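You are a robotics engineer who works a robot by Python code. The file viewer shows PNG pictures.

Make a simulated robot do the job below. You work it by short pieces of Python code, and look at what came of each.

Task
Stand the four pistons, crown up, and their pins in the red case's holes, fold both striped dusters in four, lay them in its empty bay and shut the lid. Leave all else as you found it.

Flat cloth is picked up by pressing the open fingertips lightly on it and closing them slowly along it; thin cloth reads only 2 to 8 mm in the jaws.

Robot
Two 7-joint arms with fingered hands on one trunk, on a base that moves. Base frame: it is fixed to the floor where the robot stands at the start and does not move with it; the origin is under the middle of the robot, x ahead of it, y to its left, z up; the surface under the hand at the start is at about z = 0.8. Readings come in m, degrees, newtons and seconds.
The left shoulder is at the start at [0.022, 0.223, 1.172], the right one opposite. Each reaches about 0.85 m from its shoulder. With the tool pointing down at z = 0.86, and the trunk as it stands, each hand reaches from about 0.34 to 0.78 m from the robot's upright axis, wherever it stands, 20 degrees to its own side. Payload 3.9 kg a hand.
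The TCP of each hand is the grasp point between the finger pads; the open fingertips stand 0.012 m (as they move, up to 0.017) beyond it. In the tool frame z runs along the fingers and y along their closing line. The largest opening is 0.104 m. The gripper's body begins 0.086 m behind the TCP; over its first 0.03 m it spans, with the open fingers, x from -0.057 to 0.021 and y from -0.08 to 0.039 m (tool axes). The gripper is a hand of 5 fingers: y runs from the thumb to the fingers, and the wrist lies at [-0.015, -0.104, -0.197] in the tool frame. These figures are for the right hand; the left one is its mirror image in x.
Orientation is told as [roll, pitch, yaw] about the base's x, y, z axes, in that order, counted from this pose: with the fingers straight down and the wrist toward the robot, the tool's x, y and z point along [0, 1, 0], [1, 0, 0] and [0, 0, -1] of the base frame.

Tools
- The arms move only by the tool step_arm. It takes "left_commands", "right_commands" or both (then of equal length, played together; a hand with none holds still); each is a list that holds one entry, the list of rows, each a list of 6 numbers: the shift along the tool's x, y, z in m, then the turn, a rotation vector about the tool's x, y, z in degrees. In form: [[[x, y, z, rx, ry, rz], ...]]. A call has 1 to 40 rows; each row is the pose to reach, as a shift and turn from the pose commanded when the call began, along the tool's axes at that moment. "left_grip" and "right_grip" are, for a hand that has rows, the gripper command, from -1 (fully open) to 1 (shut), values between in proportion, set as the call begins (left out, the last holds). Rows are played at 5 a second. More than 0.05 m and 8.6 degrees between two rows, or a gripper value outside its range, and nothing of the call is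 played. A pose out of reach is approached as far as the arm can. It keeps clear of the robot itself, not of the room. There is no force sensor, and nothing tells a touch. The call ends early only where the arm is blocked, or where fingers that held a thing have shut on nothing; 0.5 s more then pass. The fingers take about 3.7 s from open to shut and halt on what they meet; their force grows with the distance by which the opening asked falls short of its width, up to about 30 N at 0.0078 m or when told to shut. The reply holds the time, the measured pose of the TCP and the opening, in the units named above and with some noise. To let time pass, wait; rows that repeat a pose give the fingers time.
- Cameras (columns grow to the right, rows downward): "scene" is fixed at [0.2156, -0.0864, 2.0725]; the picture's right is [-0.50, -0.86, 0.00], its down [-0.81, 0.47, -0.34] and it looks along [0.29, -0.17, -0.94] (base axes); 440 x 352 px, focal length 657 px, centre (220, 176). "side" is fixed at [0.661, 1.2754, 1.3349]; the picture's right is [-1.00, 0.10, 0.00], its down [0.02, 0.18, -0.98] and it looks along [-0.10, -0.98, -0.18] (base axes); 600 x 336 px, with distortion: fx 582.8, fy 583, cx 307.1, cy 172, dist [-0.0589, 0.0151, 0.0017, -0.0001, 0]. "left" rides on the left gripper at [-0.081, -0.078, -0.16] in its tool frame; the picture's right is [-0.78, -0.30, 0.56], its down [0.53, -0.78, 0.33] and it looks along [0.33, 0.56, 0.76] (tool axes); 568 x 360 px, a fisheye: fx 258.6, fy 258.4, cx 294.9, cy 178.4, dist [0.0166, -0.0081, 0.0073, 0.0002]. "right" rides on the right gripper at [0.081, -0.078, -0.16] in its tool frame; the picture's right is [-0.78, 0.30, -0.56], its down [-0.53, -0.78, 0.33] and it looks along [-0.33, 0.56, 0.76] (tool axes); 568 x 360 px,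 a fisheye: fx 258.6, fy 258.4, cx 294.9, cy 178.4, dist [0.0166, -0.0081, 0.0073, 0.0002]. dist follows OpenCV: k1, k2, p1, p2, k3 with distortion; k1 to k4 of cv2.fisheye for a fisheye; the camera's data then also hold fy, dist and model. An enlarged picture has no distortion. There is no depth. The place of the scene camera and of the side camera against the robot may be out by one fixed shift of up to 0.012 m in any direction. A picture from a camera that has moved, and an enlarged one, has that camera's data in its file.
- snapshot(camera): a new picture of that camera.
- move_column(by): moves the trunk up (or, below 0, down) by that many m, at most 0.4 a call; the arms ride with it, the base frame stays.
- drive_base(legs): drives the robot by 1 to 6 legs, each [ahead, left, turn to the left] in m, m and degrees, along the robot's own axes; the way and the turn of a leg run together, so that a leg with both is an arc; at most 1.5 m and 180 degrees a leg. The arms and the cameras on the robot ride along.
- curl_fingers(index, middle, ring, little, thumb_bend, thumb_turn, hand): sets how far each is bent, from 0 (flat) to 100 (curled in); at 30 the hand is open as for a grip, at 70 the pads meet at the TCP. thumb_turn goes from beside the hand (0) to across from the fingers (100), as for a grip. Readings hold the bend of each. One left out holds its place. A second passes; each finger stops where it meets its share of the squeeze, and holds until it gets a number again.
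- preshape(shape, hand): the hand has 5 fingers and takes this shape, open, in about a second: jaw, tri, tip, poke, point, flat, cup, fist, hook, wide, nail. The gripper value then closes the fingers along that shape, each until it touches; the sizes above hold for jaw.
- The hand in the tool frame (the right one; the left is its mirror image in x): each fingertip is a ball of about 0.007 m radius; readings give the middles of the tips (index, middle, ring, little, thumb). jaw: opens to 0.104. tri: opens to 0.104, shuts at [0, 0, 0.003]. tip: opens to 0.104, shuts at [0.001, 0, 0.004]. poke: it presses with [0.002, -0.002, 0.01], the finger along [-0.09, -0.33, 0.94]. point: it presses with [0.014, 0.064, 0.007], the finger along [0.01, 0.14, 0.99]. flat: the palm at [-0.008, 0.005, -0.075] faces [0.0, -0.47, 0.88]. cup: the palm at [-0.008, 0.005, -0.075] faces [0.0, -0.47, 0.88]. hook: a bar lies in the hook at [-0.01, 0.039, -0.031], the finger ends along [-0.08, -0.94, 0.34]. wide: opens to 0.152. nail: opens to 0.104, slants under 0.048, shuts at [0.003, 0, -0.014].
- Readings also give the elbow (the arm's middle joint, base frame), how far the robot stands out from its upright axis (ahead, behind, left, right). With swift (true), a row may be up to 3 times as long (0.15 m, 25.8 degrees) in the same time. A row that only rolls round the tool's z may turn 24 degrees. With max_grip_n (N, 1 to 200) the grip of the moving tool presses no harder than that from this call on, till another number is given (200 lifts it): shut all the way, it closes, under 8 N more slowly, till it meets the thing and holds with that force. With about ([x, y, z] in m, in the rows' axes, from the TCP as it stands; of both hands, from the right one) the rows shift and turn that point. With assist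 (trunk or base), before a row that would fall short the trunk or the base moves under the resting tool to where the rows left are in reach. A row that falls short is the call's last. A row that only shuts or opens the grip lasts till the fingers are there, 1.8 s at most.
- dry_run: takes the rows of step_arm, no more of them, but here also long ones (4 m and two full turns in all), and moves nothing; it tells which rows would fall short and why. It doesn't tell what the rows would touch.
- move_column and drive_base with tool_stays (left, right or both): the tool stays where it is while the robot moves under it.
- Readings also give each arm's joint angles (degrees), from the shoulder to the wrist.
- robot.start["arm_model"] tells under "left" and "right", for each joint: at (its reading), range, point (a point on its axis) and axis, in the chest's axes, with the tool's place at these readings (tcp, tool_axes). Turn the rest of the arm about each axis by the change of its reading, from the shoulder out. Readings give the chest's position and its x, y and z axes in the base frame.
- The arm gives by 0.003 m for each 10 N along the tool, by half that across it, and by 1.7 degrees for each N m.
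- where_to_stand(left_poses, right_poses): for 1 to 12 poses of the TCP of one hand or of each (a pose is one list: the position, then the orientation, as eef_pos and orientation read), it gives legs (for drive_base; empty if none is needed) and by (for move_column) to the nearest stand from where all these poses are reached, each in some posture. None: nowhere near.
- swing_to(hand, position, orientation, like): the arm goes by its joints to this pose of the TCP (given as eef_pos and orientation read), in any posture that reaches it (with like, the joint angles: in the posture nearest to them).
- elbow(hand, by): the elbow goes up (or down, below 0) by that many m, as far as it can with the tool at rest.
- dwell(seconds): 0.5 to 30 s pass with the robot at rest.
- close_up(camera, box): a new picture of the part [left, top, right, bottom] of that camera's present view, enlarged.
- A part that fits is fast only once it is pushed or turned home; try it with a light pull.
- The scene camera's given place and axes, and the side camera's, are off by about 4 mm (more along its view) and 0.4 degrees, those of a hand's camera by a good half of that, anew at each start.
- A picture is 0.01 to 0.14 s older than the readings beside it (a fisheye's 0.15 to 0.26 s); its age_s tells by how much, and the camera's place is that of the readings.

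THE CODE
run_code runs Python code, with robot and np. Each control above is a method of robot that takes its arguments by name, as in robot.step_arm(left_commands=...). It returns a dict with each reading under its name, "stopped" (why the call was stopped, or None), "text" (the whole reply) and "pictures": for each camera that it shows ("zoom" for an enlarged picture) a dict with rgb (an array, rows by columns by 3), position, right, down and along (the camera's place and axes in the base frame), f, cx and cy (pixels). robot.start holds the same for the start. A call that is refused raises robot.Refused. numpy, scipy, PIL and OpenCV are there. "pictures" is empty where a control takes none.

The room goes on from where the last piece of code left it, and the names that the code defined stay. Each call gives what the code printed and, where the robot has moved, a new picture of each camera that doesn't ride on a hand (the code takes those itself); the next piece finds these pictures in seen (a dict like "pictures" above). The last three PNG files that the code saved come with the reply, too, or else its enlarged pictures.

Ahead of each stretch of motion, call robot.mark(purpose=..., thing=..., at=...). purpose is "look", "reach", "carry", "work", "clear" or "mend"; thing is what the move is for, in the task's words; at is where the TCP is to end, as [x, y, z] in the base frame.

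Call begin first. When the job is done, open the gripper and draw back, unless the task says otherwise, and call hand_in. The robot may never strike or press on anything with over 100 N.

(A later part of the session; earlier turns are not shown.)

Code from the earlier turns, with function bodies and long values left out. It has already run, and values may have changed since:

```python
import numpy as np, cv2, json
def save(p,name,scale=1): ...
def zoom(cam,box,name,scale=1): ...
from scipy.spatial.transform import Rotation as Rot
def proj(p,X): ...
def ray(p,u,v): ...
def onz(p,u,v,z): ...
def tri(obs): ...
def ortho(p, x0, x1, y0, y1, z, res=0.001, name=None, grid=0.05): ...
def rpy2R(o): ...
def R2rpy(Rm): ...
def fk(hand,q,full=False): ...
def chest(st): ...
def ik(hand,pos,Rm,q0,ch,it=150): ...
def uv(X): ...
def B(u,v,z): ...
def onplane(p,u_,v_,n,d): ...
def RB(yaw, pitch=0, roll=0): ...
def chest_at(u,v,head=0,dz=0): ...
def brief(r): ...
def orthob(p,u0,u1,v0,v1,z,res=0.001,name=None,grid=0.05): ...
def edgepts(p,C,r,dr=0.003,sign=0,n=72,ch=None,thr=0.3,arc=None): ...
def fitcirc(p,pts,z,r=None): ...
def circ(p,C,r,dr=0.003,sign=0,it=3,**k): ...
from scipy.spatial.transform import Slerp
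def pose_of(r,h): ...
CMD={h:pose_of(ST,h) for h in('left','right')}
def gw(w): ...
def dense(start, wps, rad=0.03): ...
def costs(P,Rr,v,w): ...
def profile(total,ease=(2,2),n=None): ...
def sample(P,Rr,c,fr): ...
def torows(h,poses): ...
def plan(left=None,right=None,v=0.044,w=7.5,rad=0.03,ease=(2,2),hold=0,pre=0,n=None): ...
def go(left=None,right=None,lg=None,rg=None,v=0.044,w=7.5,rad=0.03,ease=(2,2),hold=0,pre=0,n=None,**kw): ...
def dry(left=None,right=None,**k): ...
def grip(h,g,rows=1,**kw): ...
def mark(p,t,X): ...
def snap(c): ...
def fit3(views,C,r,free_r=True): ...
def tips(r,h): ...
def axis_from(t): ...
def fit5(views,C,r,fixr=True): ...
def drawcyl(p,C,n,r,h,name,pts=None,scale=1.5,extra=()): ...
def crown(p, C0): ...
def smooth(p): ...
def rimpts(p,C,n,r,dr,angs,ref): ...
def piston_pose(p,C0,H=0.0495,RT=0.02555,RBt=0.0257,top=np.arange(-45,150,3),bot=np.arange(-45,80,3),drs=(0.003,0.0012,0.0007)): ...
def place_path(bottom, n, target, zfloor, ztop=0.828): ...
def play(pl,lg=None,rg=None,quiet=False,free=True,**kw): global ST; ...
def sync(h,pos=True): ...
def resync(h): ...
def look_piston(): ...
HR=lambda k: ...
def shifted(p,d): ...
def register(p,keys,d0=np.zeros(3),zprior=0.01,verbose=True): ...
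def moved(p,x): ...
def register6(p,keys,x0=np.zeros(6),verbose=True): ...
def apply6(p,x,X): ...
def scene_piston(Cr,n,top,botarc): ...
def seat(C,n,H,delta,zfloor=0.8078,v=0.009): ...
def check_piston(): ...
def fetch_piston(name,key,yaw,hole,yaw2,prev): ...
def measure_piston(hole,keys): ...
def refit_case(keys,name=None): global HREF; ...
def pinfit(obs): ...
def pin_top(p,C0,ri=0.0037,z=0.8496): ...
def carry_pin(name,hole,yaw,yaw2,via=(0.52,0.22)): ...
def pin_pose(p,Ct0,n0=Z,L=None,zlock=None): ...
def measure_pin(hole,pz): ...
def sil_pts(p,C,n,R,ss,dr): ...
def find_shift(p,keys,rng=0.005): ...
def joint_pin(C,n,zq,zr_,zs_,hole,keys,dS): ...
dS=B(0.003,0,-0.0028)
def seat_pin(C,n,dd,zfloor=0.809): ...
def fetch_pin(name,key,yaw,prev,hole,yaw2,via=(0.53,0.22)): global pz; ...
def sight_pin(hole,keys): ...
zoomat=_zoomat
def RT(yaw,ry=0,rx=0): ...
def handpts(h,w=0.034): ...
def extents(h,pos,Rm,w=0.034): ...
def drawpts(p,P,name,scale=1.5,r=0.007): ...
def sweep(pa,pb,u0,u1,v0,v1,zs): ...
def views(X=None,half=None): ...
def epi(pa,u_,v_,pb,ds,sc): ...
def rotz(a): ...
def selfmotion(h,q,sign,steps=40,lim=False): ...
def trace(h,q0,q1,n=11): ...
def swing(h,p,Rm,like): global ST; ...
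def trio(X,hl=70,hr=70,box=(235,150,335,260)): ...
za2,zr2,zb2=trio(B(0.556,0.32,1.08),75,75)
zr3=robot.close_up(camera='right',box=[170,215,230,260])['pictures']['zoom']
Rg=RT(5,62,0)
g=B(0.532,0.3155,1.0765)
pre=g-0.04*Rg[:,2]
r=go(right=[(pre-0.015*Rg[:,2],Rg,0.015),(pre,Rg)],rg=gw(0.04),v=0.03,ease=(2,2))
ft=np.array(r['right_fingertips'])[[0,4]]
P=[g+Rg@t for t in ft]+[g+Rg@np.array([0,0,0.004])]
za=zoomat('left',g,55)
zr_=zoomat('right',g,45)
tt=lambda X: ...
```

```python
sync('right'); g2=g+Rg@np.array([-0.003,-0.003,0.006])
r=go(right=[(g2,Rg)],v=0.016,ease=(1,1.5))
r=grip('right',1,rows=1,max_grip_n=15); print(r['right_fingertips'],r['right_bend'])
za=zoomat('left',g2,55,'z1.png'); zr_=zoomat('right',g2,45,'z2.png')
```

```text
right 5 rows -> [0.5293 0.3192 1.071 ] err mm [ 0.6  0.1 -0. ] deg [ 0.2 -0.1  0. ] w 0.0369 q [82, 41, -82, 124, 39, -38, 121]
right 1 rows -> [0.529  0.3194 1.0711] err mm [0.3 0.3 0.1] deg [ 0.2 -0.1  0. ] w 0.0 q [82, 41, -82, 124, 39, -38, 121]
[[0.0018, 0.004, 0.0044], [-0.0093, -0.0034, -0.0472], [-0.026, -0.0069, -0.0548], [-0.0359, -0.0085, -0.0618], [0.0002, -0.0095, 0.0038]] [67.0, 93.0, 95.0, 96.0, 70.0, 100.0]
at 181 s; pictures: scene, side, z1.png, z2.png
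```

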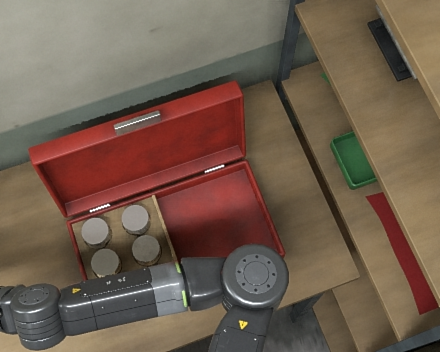

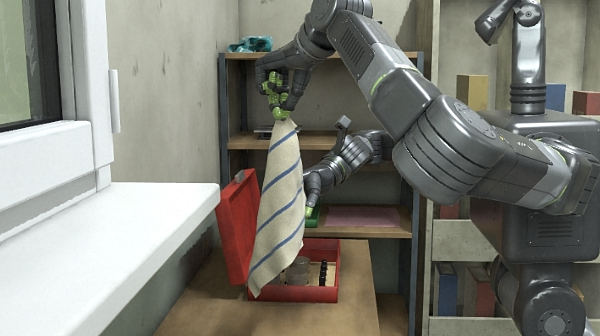

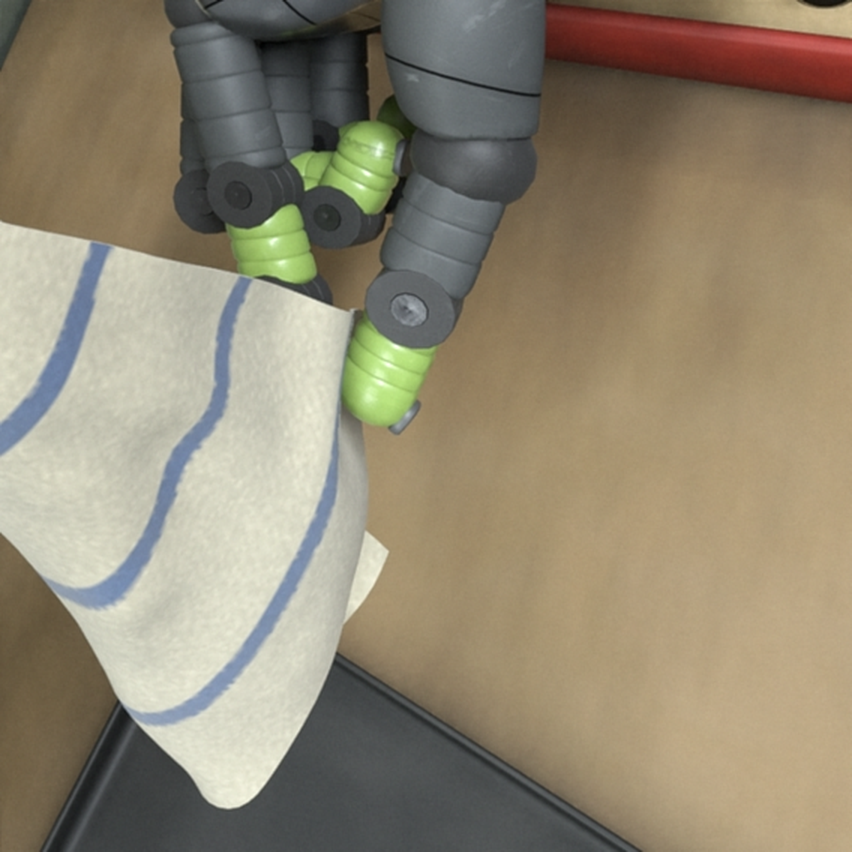

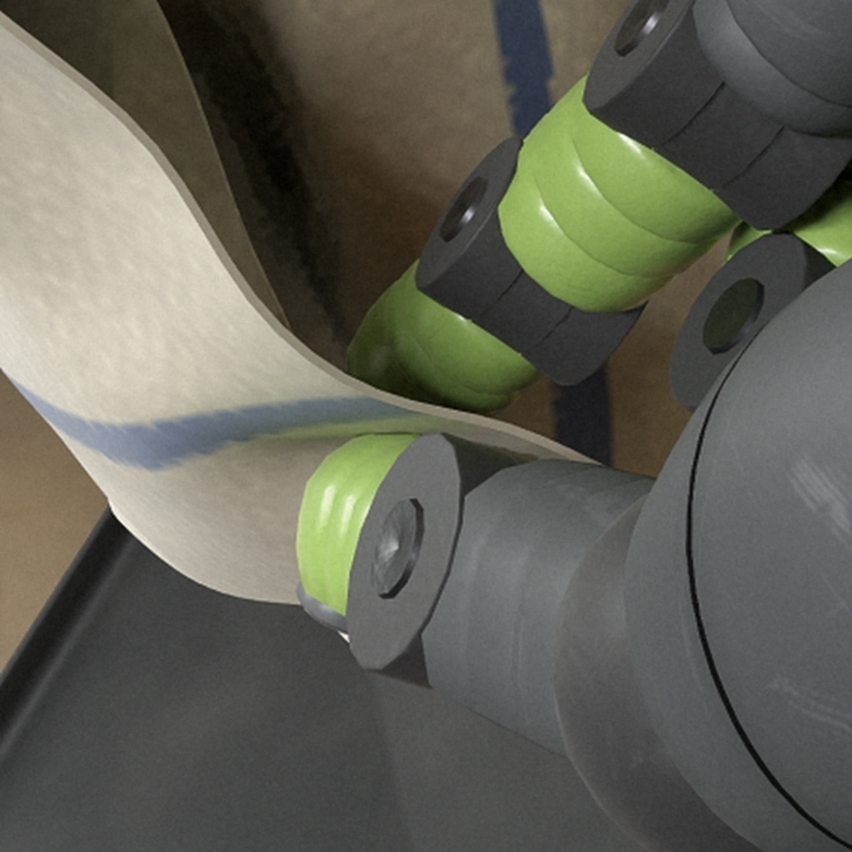

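```python
sync('left'); sync('right')
def clearance(pl,pr,wl=0.0,wr=0.0):
    A=handpts('left',wl); Bq=handpts('right',wr)
    a=pl[0]+A[:,:3]@pl[1].T; b=pr[0]+Bq[:,:3]@pr[1].T
    return float((np.linalg.norm(a[:,None]-b[None],axis=2)-A[:,3][:,None]-Bq[:,3][None]).min())
def slerpR(R0_,R1_,f): return Slerp([0,1],Rot.from_matrix([R0_,R1_]))(f).as_matrix()
def pair_path(endL,endR,n,ease=(4,4),slack=0.0):
    (pl,Rl),(pr,Rr_)=CMD['left'],CMD['right']; m0=(pl+pr)/2; m1=(endL[0]+endR[0])/2; d0=pl-pr; d1=endL[0]-endR[0]
    l0,l1=np.linalg.norm(d0),np.linalg.norm(d1); ax=np.cross(d0/l0,d1/l1); ang=np.arctan2(np.linalg.norm(ax),d0@d1/l0/l1); ax=ax/max(np.linalg.norm(ax),1e-9)
    out={'left':[],'right':[]}
    for f in profile(0,ease,n):
        d=Rot.from_rotvec(ax*ang*f).apply(d0/l0)*(l0+(l1-l0)*f-slack*np.sin(np.pi*f)); m=m0+(m1-m0)*f
        out['left'].append((m+d/2,slerpR(Rl,endL[1],min(f,1)))); out['right'].append((m-d/2,slerpR(Rr_,endR[1],min(f,1))))
    return out
def check(pl,extra=None):
    full={h:pl.get(h,[CMD[h]]*len(next(iter(pl.values())))) for h in CMD}
    print('min clearance',round(min(clearance(a,b) for a,b in zip(full['left'],full['right'])),3))
    r=robot.dry_run(**{h+'_commands':[torows(h,ps+(extra or {}).get(h,[]))] for h,ps in pl.items()}); print(r['text'].split('\n')[0])
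RL=RT(55,-8,0); RR=RT(12,10,0)
eL=(B(0.56,0.36,1.12),RL); eR=(B(0.56,0.164,1.12),RR)
pl=pair_path(eL,eR,20,slack=0.008)
ex={'left':[(B(0.60,0.36,1.05),RL),(B(0.47,0.36,0.94),RL),(B(0.60,0.36,0.82),RL)],'right':[(B(0.60,0.164,1.05),RR),(B(0.47,0.164,0.94),RR),(B(0.60,0.164,0.82),RR)]}
check(pl,ex); print(clearance(eL,eR),extents('right',B(0.6,0.164,0.82),RR,0.03))
```

```text
min clearance 0.031
every row is in reach
0.030859041738378078 (array([0.458, 0.044, 0.807]), array([0.649, 0.22 , 1.061]))
at 181 s; pictures: scene, side
```

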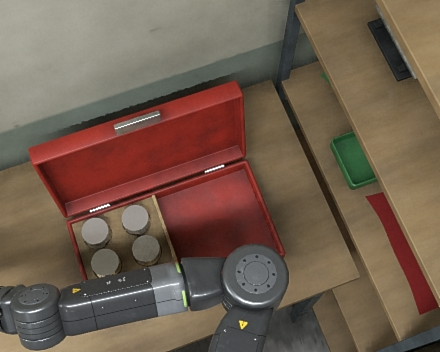

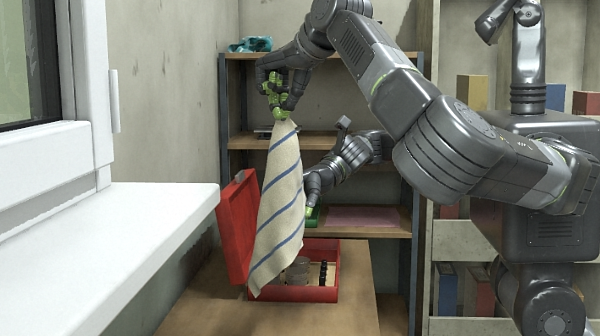

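```python
mark('work','white duster, spread it between both hands',eR[0])
r=play(pl); print(r['left_fingertips'],r['right_fingertips'],r['stands out'])
Ll=snap('left'); Rr=snap('right'); save(Ll,'l.png',2); save(Rr,'r.png',2)
zb=shifted(robot.close_up(camera='side',box=[220,140,360,336])['pictures']['zoom'],dS); save(zb,'z3.png',1.8)
```

```text
left 20 rows -> [0.5599 0.3592 1.1206] err mm [-0.1 -0.8  0.6] deg [-0.1 -0.2 -0.3] w 0.0 q [129, 22, -106, 106, -91, 100, -47]
right 20 rows -> [0.5596 0.1628 1.1204] err mm [-0.4 -1.2  0.4] deg [-0.5 -0.2 -0. ] w 0.0 q [119, 45, -95, 114, 84, -69, 66]
[[-0.0088, 0.0065, 0.0052], [0.009, -0.0049, 0.0009], [0.025, -0.0057, -0.066], [0.0374, -0.0052, -0.0704], [-0.0015, -0.0054, 0.0037]] [[0.0018, 0.004, 0.0044], [-0.0086, -0.0029, -0.0595], [-0.0255, -0.0036, -0.0654], [-0.0368, -0.0064, -0.0701], [-0.0006, -0.0083, 0.0032]] [0.51, 0.37, 0.39, 0.5]
at 188 s; pictures: scene, side, l.png, r.png, z3.png
```

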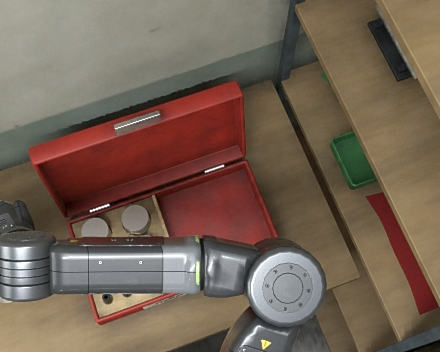

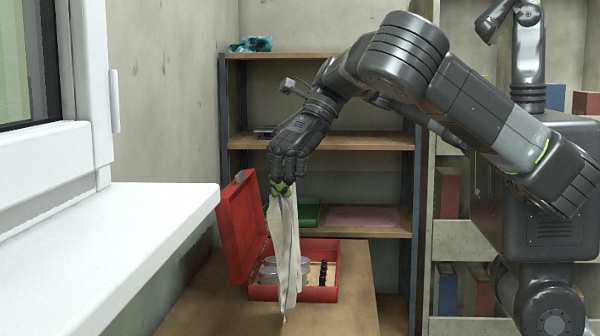

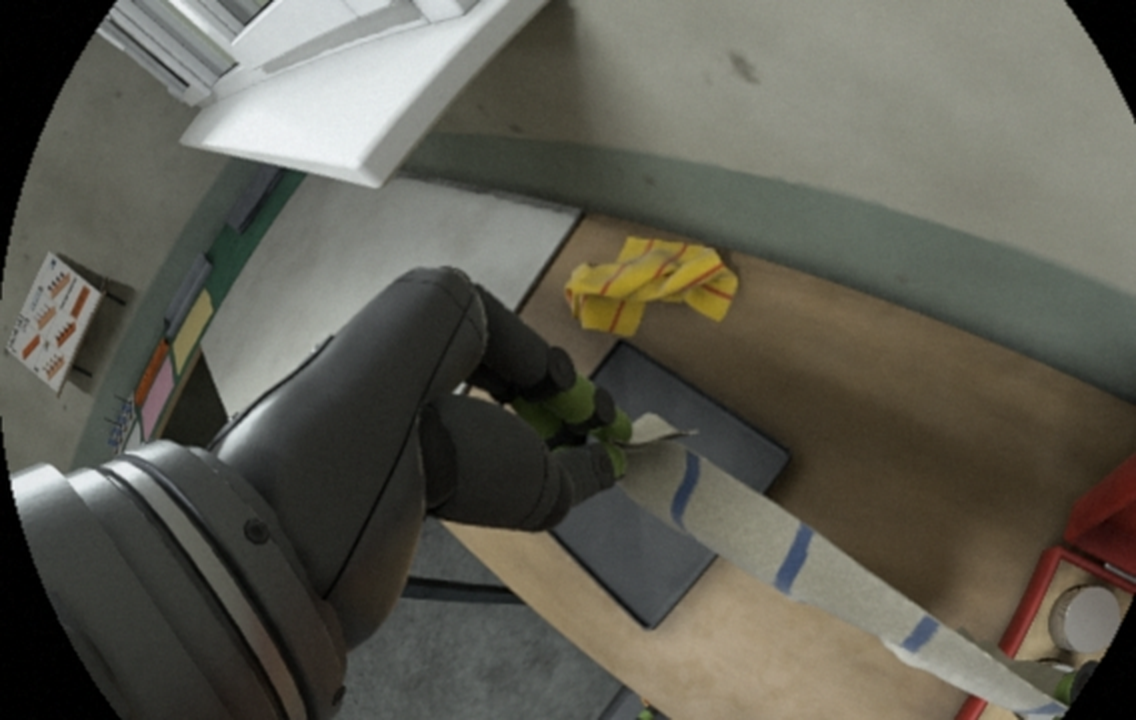

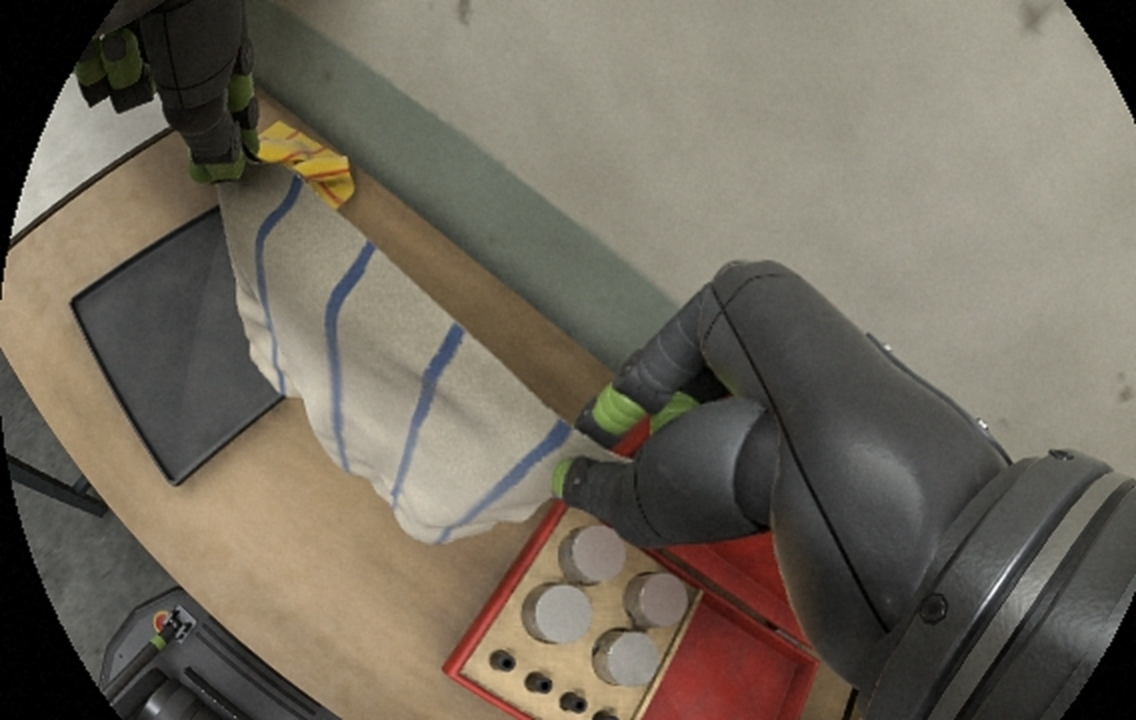

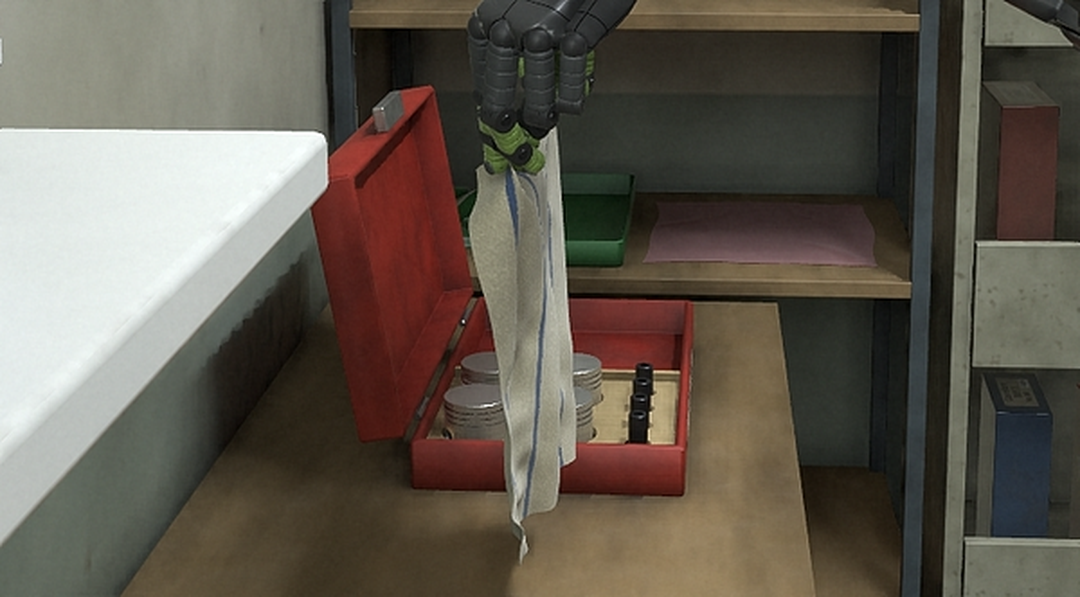

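```python
zb=shifted(robot.close_up(camera='side',box=[250,270,330,336])['pictures']['zoom'],dS); save(zb,'z3.png',1.6)
zr_=zoomat('right',B(0.56,0.27,0.88),70,'z2.png',1.6)
zc=robot.close_up(camera='left',box=[285,195,365,265])['pictures']['zoom']; save(zc,'z1.png',1.4)
```

```text
at 192 s; pictures: z3.png, z2.png, z1.png
```

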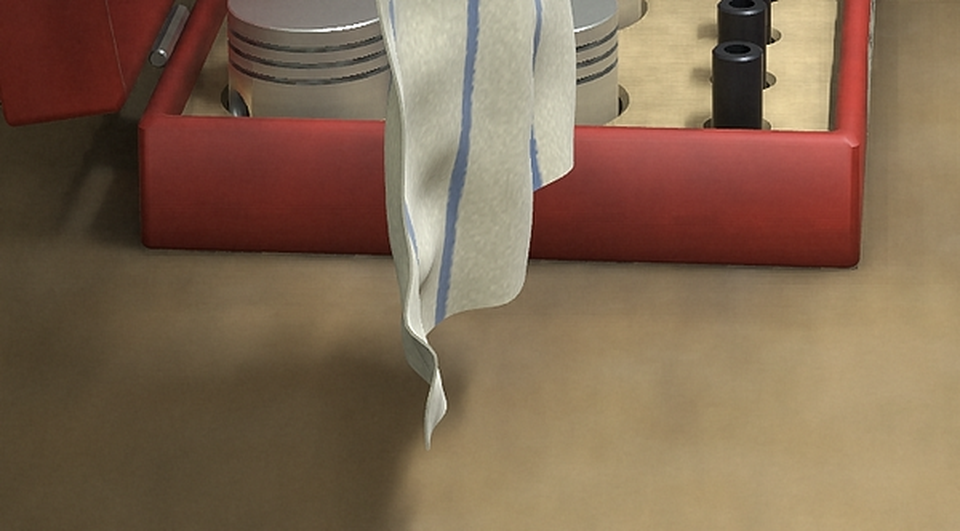

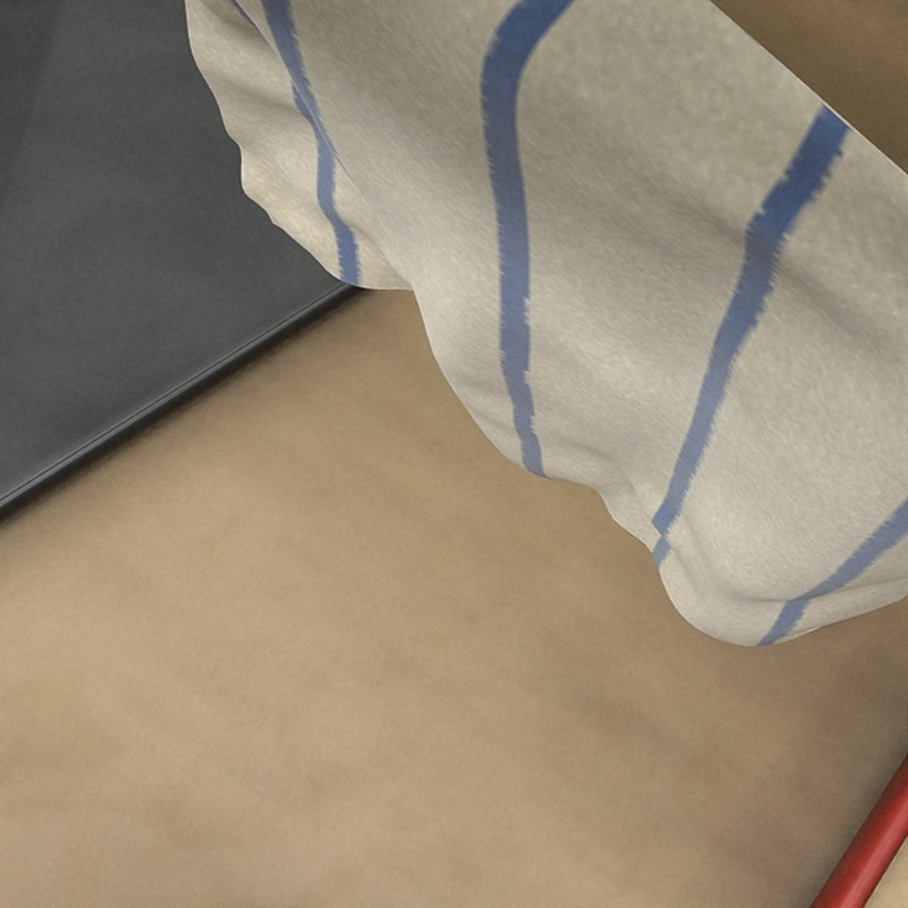

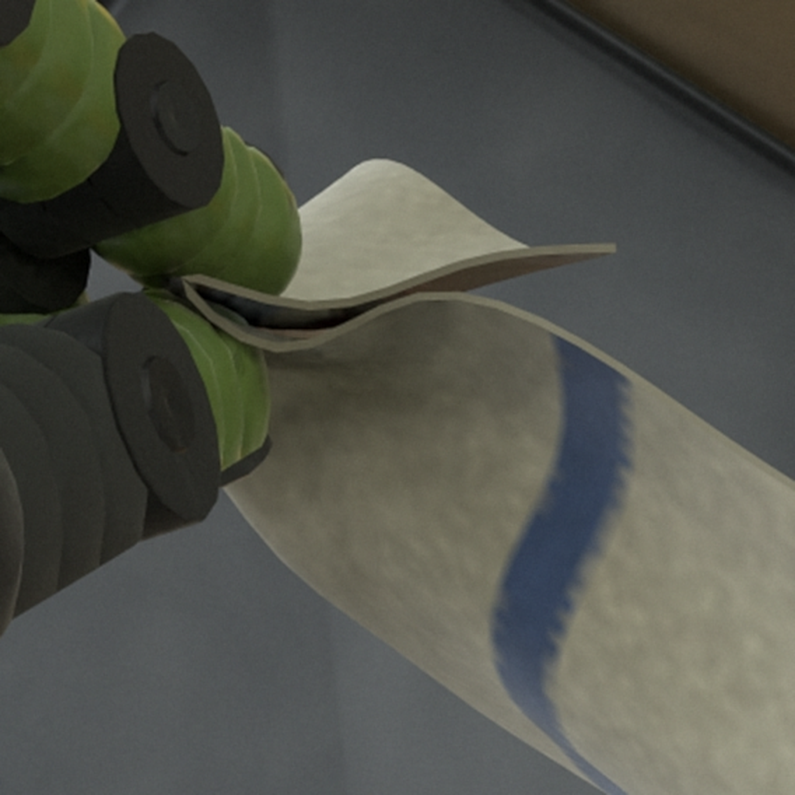

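```python
sync('left'); sync('right')
vl,vr=0.366,0.163
def both(path,vl,vr,RL,RR,dzl=0,dzr=0):
    return [(B(p[0],vl,p[1]+dzl),RL,*p[2:]) for p in path],[(B(p[0],vr,p[1]+dzr),RR,*p[2:]) for p in path]
l_,r_=both([(0.665,1.085)],vl,vr,RL,RR,0.003,-0.003)
pl1=plan(l_,r_,v=0.022,ease=(4.5,4.5),n=9)
save_cmd=dict(CMD)
CMD.update({h:pl1[h][-1] for h in CMD})
l_,r_=both([(0.645,1.062,0.01),(0.485,0.937)],vl,vr,RL,RR,0.003,-0.003)
pl2=plan(l_,r_,v=0.017,ease=(4,3)); CMD.update(save_cmd)
pl={h:pl1[h]+pl2[h] for h in CMD}; check(pl)
mark('work','white duster, first fold',pl['right'][-1][0])
r=play(pl); print(r['left_fingertips'],r['right_fingertips'],r['stands out'])
Ll=snap('left'); Rr=snap('right'); save(Ll,'l.png',2); save(Rr,'r.png',2)
zb=shifted(robot.close_up(camera='side',box=[220,240,380,336])['pictures']['zoom'],dS); save(zb,'z3.png',1.8)
```

```text
min clearance 0.031
every row is in reach
left 28 rows -> [0.4849 0.366  0.94  ] err mm [-0.1 -0.  -0. ] deg [0.1 0.1 0.3] w 0.0 q [113, 19, -118, 126, -106, 95, -17]
right 28 rows -> [0.4846 0.1633 0.9343] err mm [-0.4  0.3  0.3] deg [ 0.  -0.3  0. ] w 0.0 q [97, 49, -106, 135, 46, -64, 90]
[[-0.0097, 0.0067, 0.0047], [0.0097, -0.0054, 0.0016], [0.025, -0.0057, -0.066], [0.0374, -0.0052, -0.0704], [-0.0003, -0.0035, 0.0019]] [[0.0018, 0.004, 0.0044], [-0.0086, -0.0029, -0.0595], [-0.0255, -0.0036, -0.0654], [-0.0368, -0.0064, -0.0701], [-0.0006, -0.0083, 0.0032]] [0.43, 0.37, 0.38, 0.53]
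at 201 s; pictures: scene, side, l.png, r.png, z3.png
```

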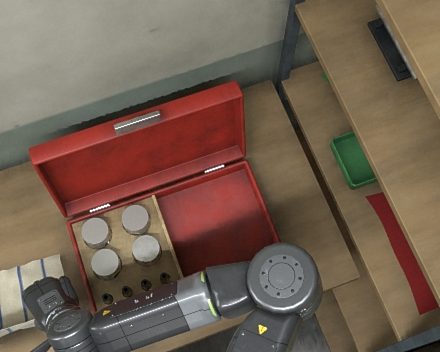

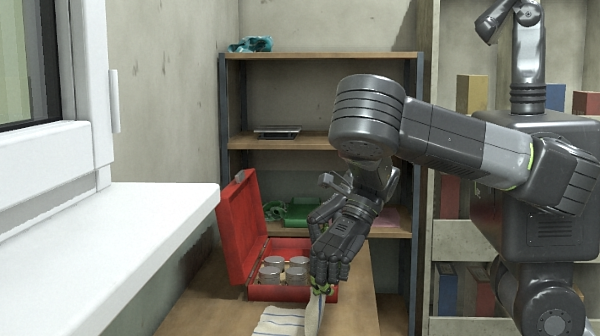

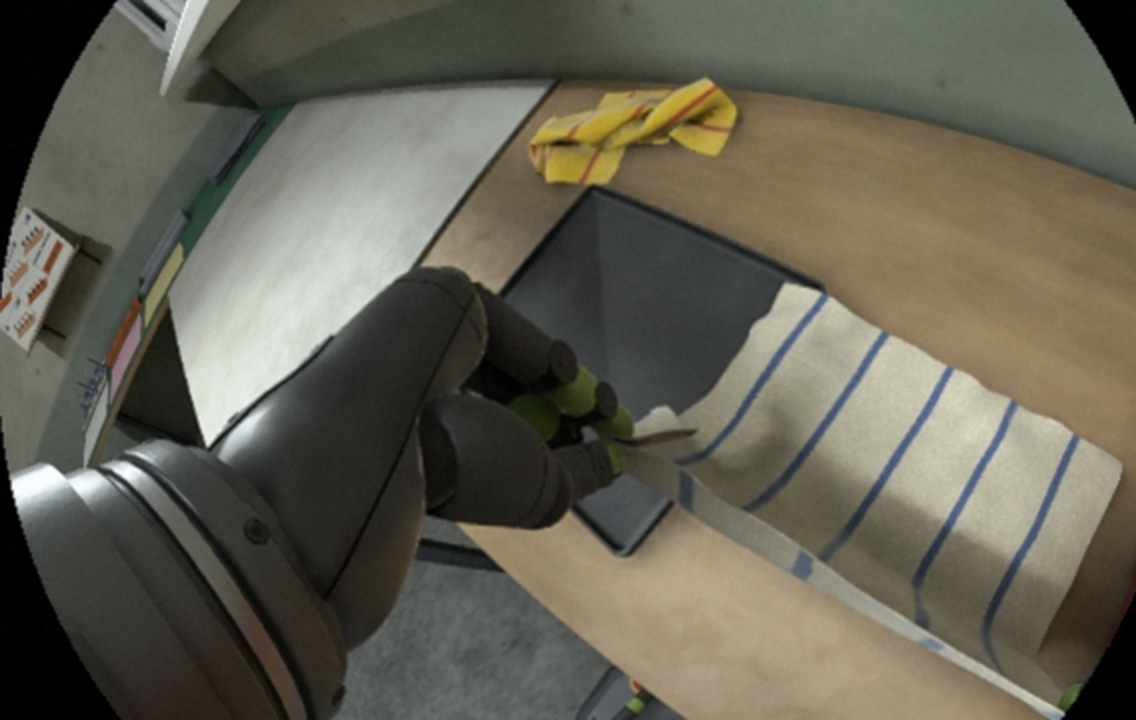

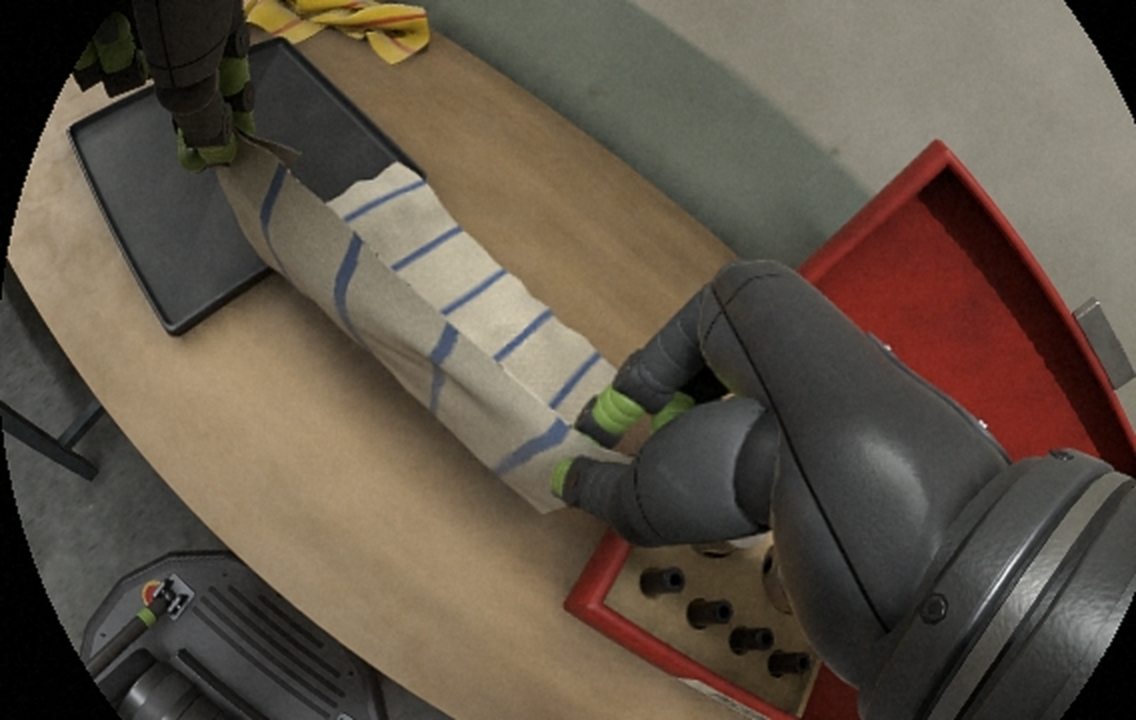

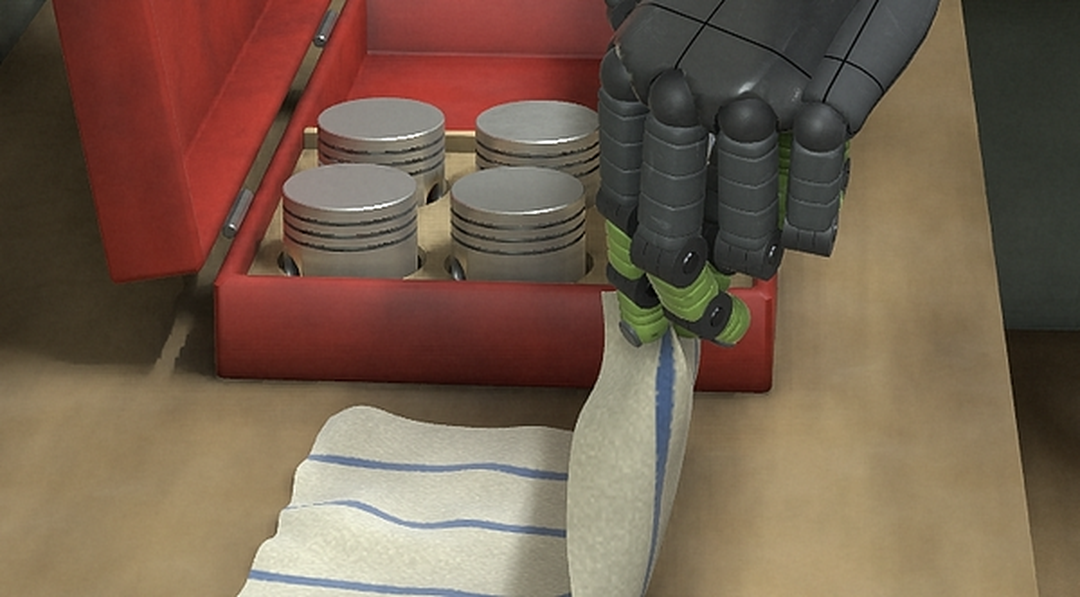

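```python
orthob(Ll,0.42,0.70,0.08,0.46,0.804,0.0004,'z1.png',0.02)
for n,obs in dict(D=[(Ll,786/2,283/2),(Rr,396/2,161/2)],s1=[(Ll,826/2,293/2),(Rr,425/2,181/2)],s2=[(Ll,886/2,334/2),(Rr,460/2,228/2)],s3=[(Ll,952/2,368/2),(Rr,505/2,271/2)],s4=[(Ll,1014/2,401/2),(Rr,551/2,311/2)],s5=[(Ll,1077/2,435/2),(Rr,598/2,354/2)],A=[(Ll,696/2,431/2),(Rr,300/2,157/2)]).items():
    X,e=tri(obs); print(n,uv(X).round(4),np.round(e,4))
print('C',uv(onz(Ll,1123/2,464/2,0.804)).round(4))
for n,obs in dict(s2=[(Ll,684/2,473/2),(Rr,285/2,168/2)],s3=[(Ll,806/2,556/2),(Rr,358/2,234/2)],s4=[(Ll,935/2,643/2),(Rr,453/2,326/2)]).items():
    X,e=tri(obs); print('top',n,uv(X).round(4),np.round(e,4))
```

```text
D [0.6357 0.3783 0.8192] [0.0019 0.0019]
s1 [0.6417 0.3521 0.8135] [0.0024 0.0024]
s2 [0.6349 0.3071 0.8027] [0.0026 0.0026]
s3 [0.6333 0.2594 0.7972] [0.0028 0.0028]
s4 [0.6304 0.2137 0.7967] [0.0034 0.0034]
s5 [0.629  0.1656 0.7931] [0.0031 0.0031]
A [0.5098 0.3384 0.9328] [0.0014 0.0014]
C [0.6184 0.1361 0.804 ]
top s2 [0.4943 0.3299 0.943 ] [0.0018 0.0018]
top s3 [0.4903 0.2803 0.9468] [0.0017 0.0017]
top s4 [0.4866 0.2303 0.9437] [0.0029 0.0029]
at 201 s; pictures: z1.png
```

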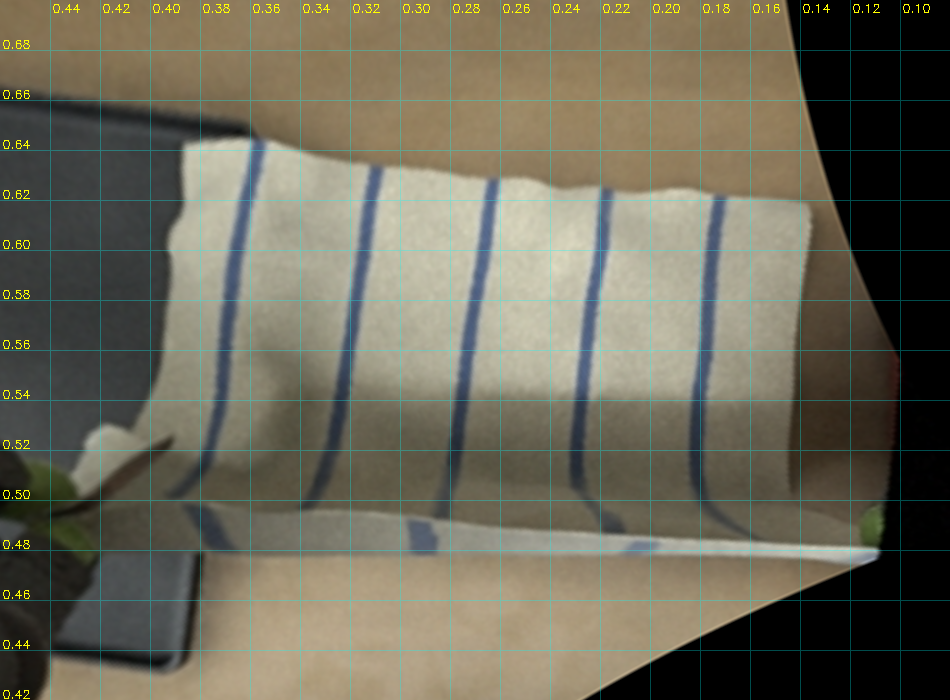

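```python
sync('left'); sync('right')
RL2=RT(62,-8,0); RR2=RT(22,4,0)
l_=[(B(0.53,0.361,0.928),slerpR(RL,RL2,.3),0.03),(B(0.585,0.354,0.902),slerpR(RL,RL2,.7),0.03),(B(0.620,0.350,0.862),RL2)]
r_=[(B(0.52,0.161,0.918),slerpR(RR,RR2,.3),0.03),(B(0.568,0.158,0.888),slerpR(RR,RR2,.7),0.03),(B(0.596,0.156,0.848),RR2)]
pl=plan(l_,r_,v=0.018,ease=(3,3)); check(pl); print(extents('right',B(0.6,0.155,0.82),RR2,0.03))
r=play(pl); print(r['left_fingertips'],r['right_fingertips'])
Ll=snap('left'); Rr=snap('right'); save(Ll,'l.png',2); save(Rr,'r.png',2)
zc=robot.close_up(camera='left',box=[285,185,385,275])['pictures']['zoom']; save(zc,'z1.png',1.4)
```

```text
min clearance 0.029
every row is in reach
(array([0.464, 0.039, 0.808]), array([0.654, 0.212, 1.065]))
left 12 rows -> [0.6193 0.3502 0.8618] err mm [-0.7  0.2 -0.2] deg [0.1 0.2 0.3] w 0.0 q [98, 12, -119, 91, -113, 88, -32]
right 12 rows -> [0.5959 0.1559 0.8476] err mm [-0.1 -0.1 -0.4] deg [ 0.1  0.  -0.1] w 0.0 q [91, 40, -112, 106, 47, -44, 68]
[[-0.0097, 0.0067, 0.0047], [0.0097, -0.0054, 0.0016], [0.025, -0.0057, -0.066], [0.0374, -0.0052, -0.0704], [-0.0003, -0.0035, 0.0019]] [[0.0018, 0.004, 0.0044], [-0.0086, -0.0029, -0.0595], [-0.0255, -0.0036, -0.0654], [-0.0368, -0.0064, -0.0701], [-0.0005, -0.0087, 0.0039]]
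at 204 s; pictures: scene, side, l.png, r.png, z1.png
```

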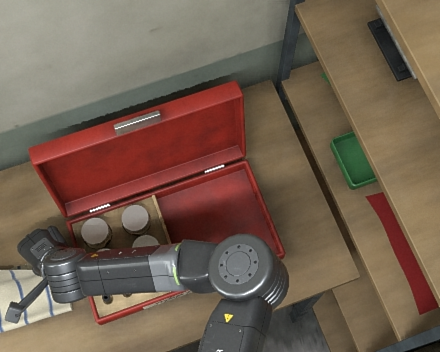

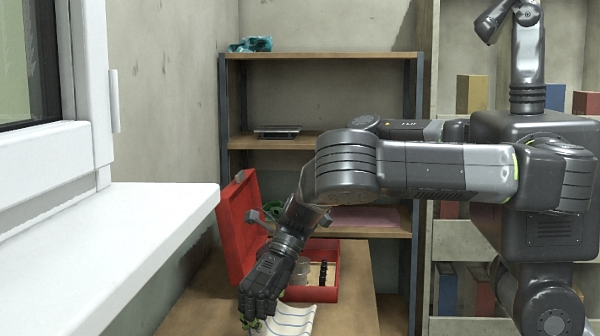

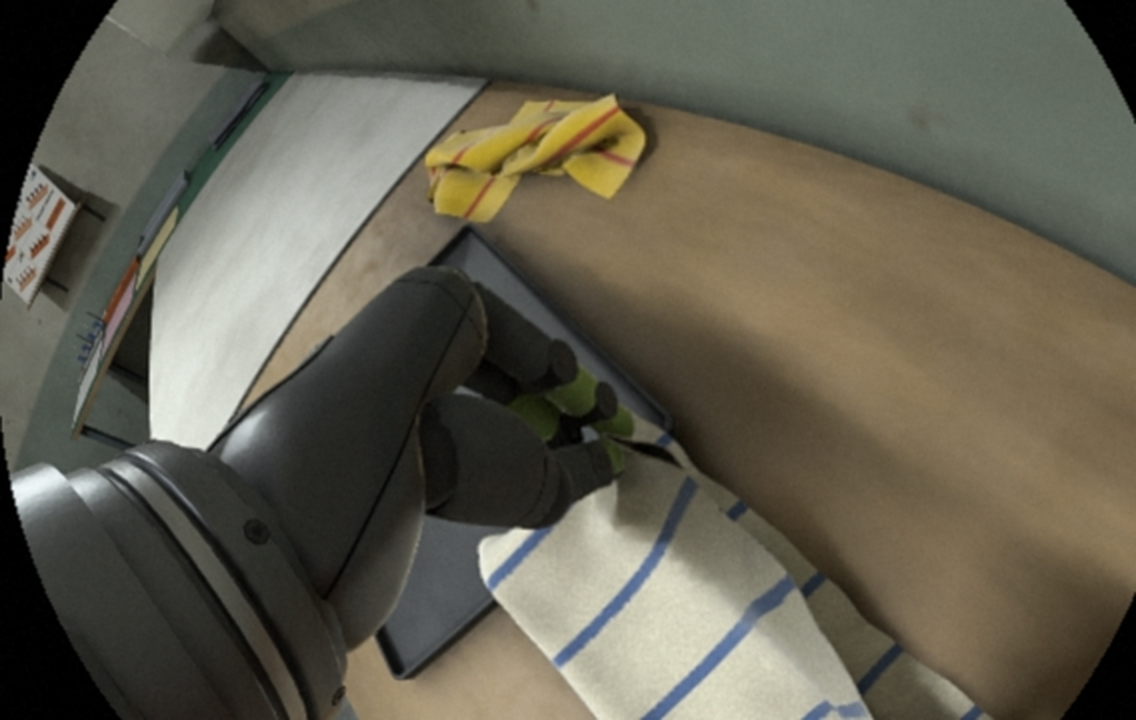

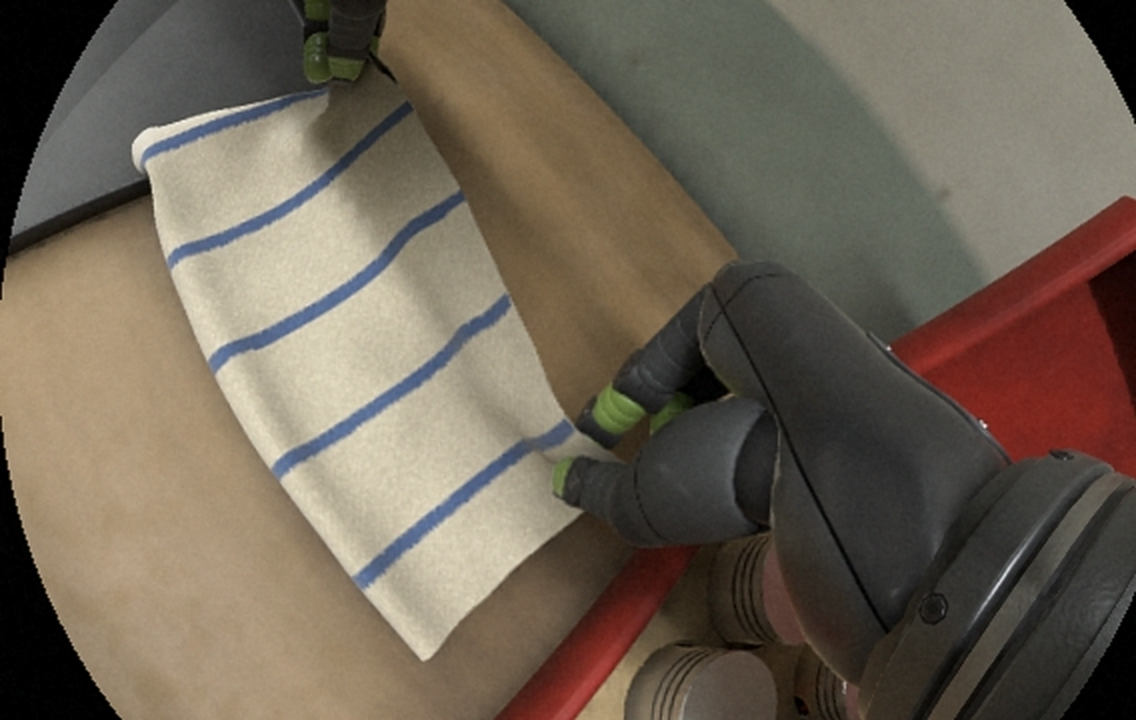

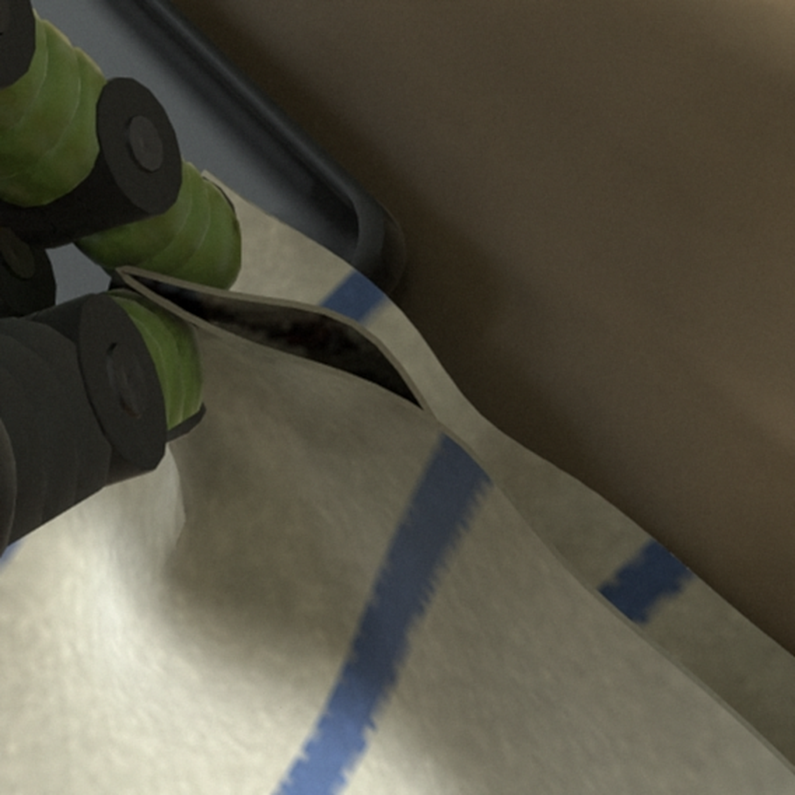

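```python
sync('left'); sync('right')
RL3=RT(72,-8,0)
pl=plan([(B(0.603,0.353,0.890),RL3)],[(B(0.590,0.156,0.858),RR2)],v=0.015,ease=(1.5,1.5)); check(pl)
r=play(pl)
zc=robot.close_up(camera='left',box=[285,185,385,275])['pictures']['zoom']; save(zc,'z1.png',1.2)
mark('clear','white duster, left corner',CMD['left'][0])
r=grip('left',gw(0.05),rows=5); print(r['left_fingertips'])
Ll=snap('left'); Rr=snap('right'); save(Ll,'l.png',2); save(Rr,'r.png',2)
```

```text
min clearance 0.028
every row is in reach
left 4 rows -> [0.6032 0.3531 0.8901] err mm [0.2 0.1 0.1] deg [0.  0.1 0. ] w 0.0 q [100, 12, -116, 92, -107, 95, -25]
right 4 rows -> [0.5899 0.1561 0.8588] err mm [-0.1  0.1  0.8] deg [ 0.1  0.  -0.1] w 0.0 q [92, 41, -112, 109, 48, -46, 68]
left 5 rows -> [0.6034 0.3533 0.8901] err mm [0.4 0.3 0.1] deg [0.  0.1 0. ] w 0.05 q [100, 12, -116, 92, -107, 95, -25]
[[-0.0089, 0.0315, 0.0042], [0.0083, 0.0325, 0.0042], [0.0256, -0.0073, -0.0561], [0.0361, -0.0092, -0.0614], [-0.0006, -0.0336, 0.0038]]
at 207 s; pictures: scene, side, z1.png, l.png, r.png
```

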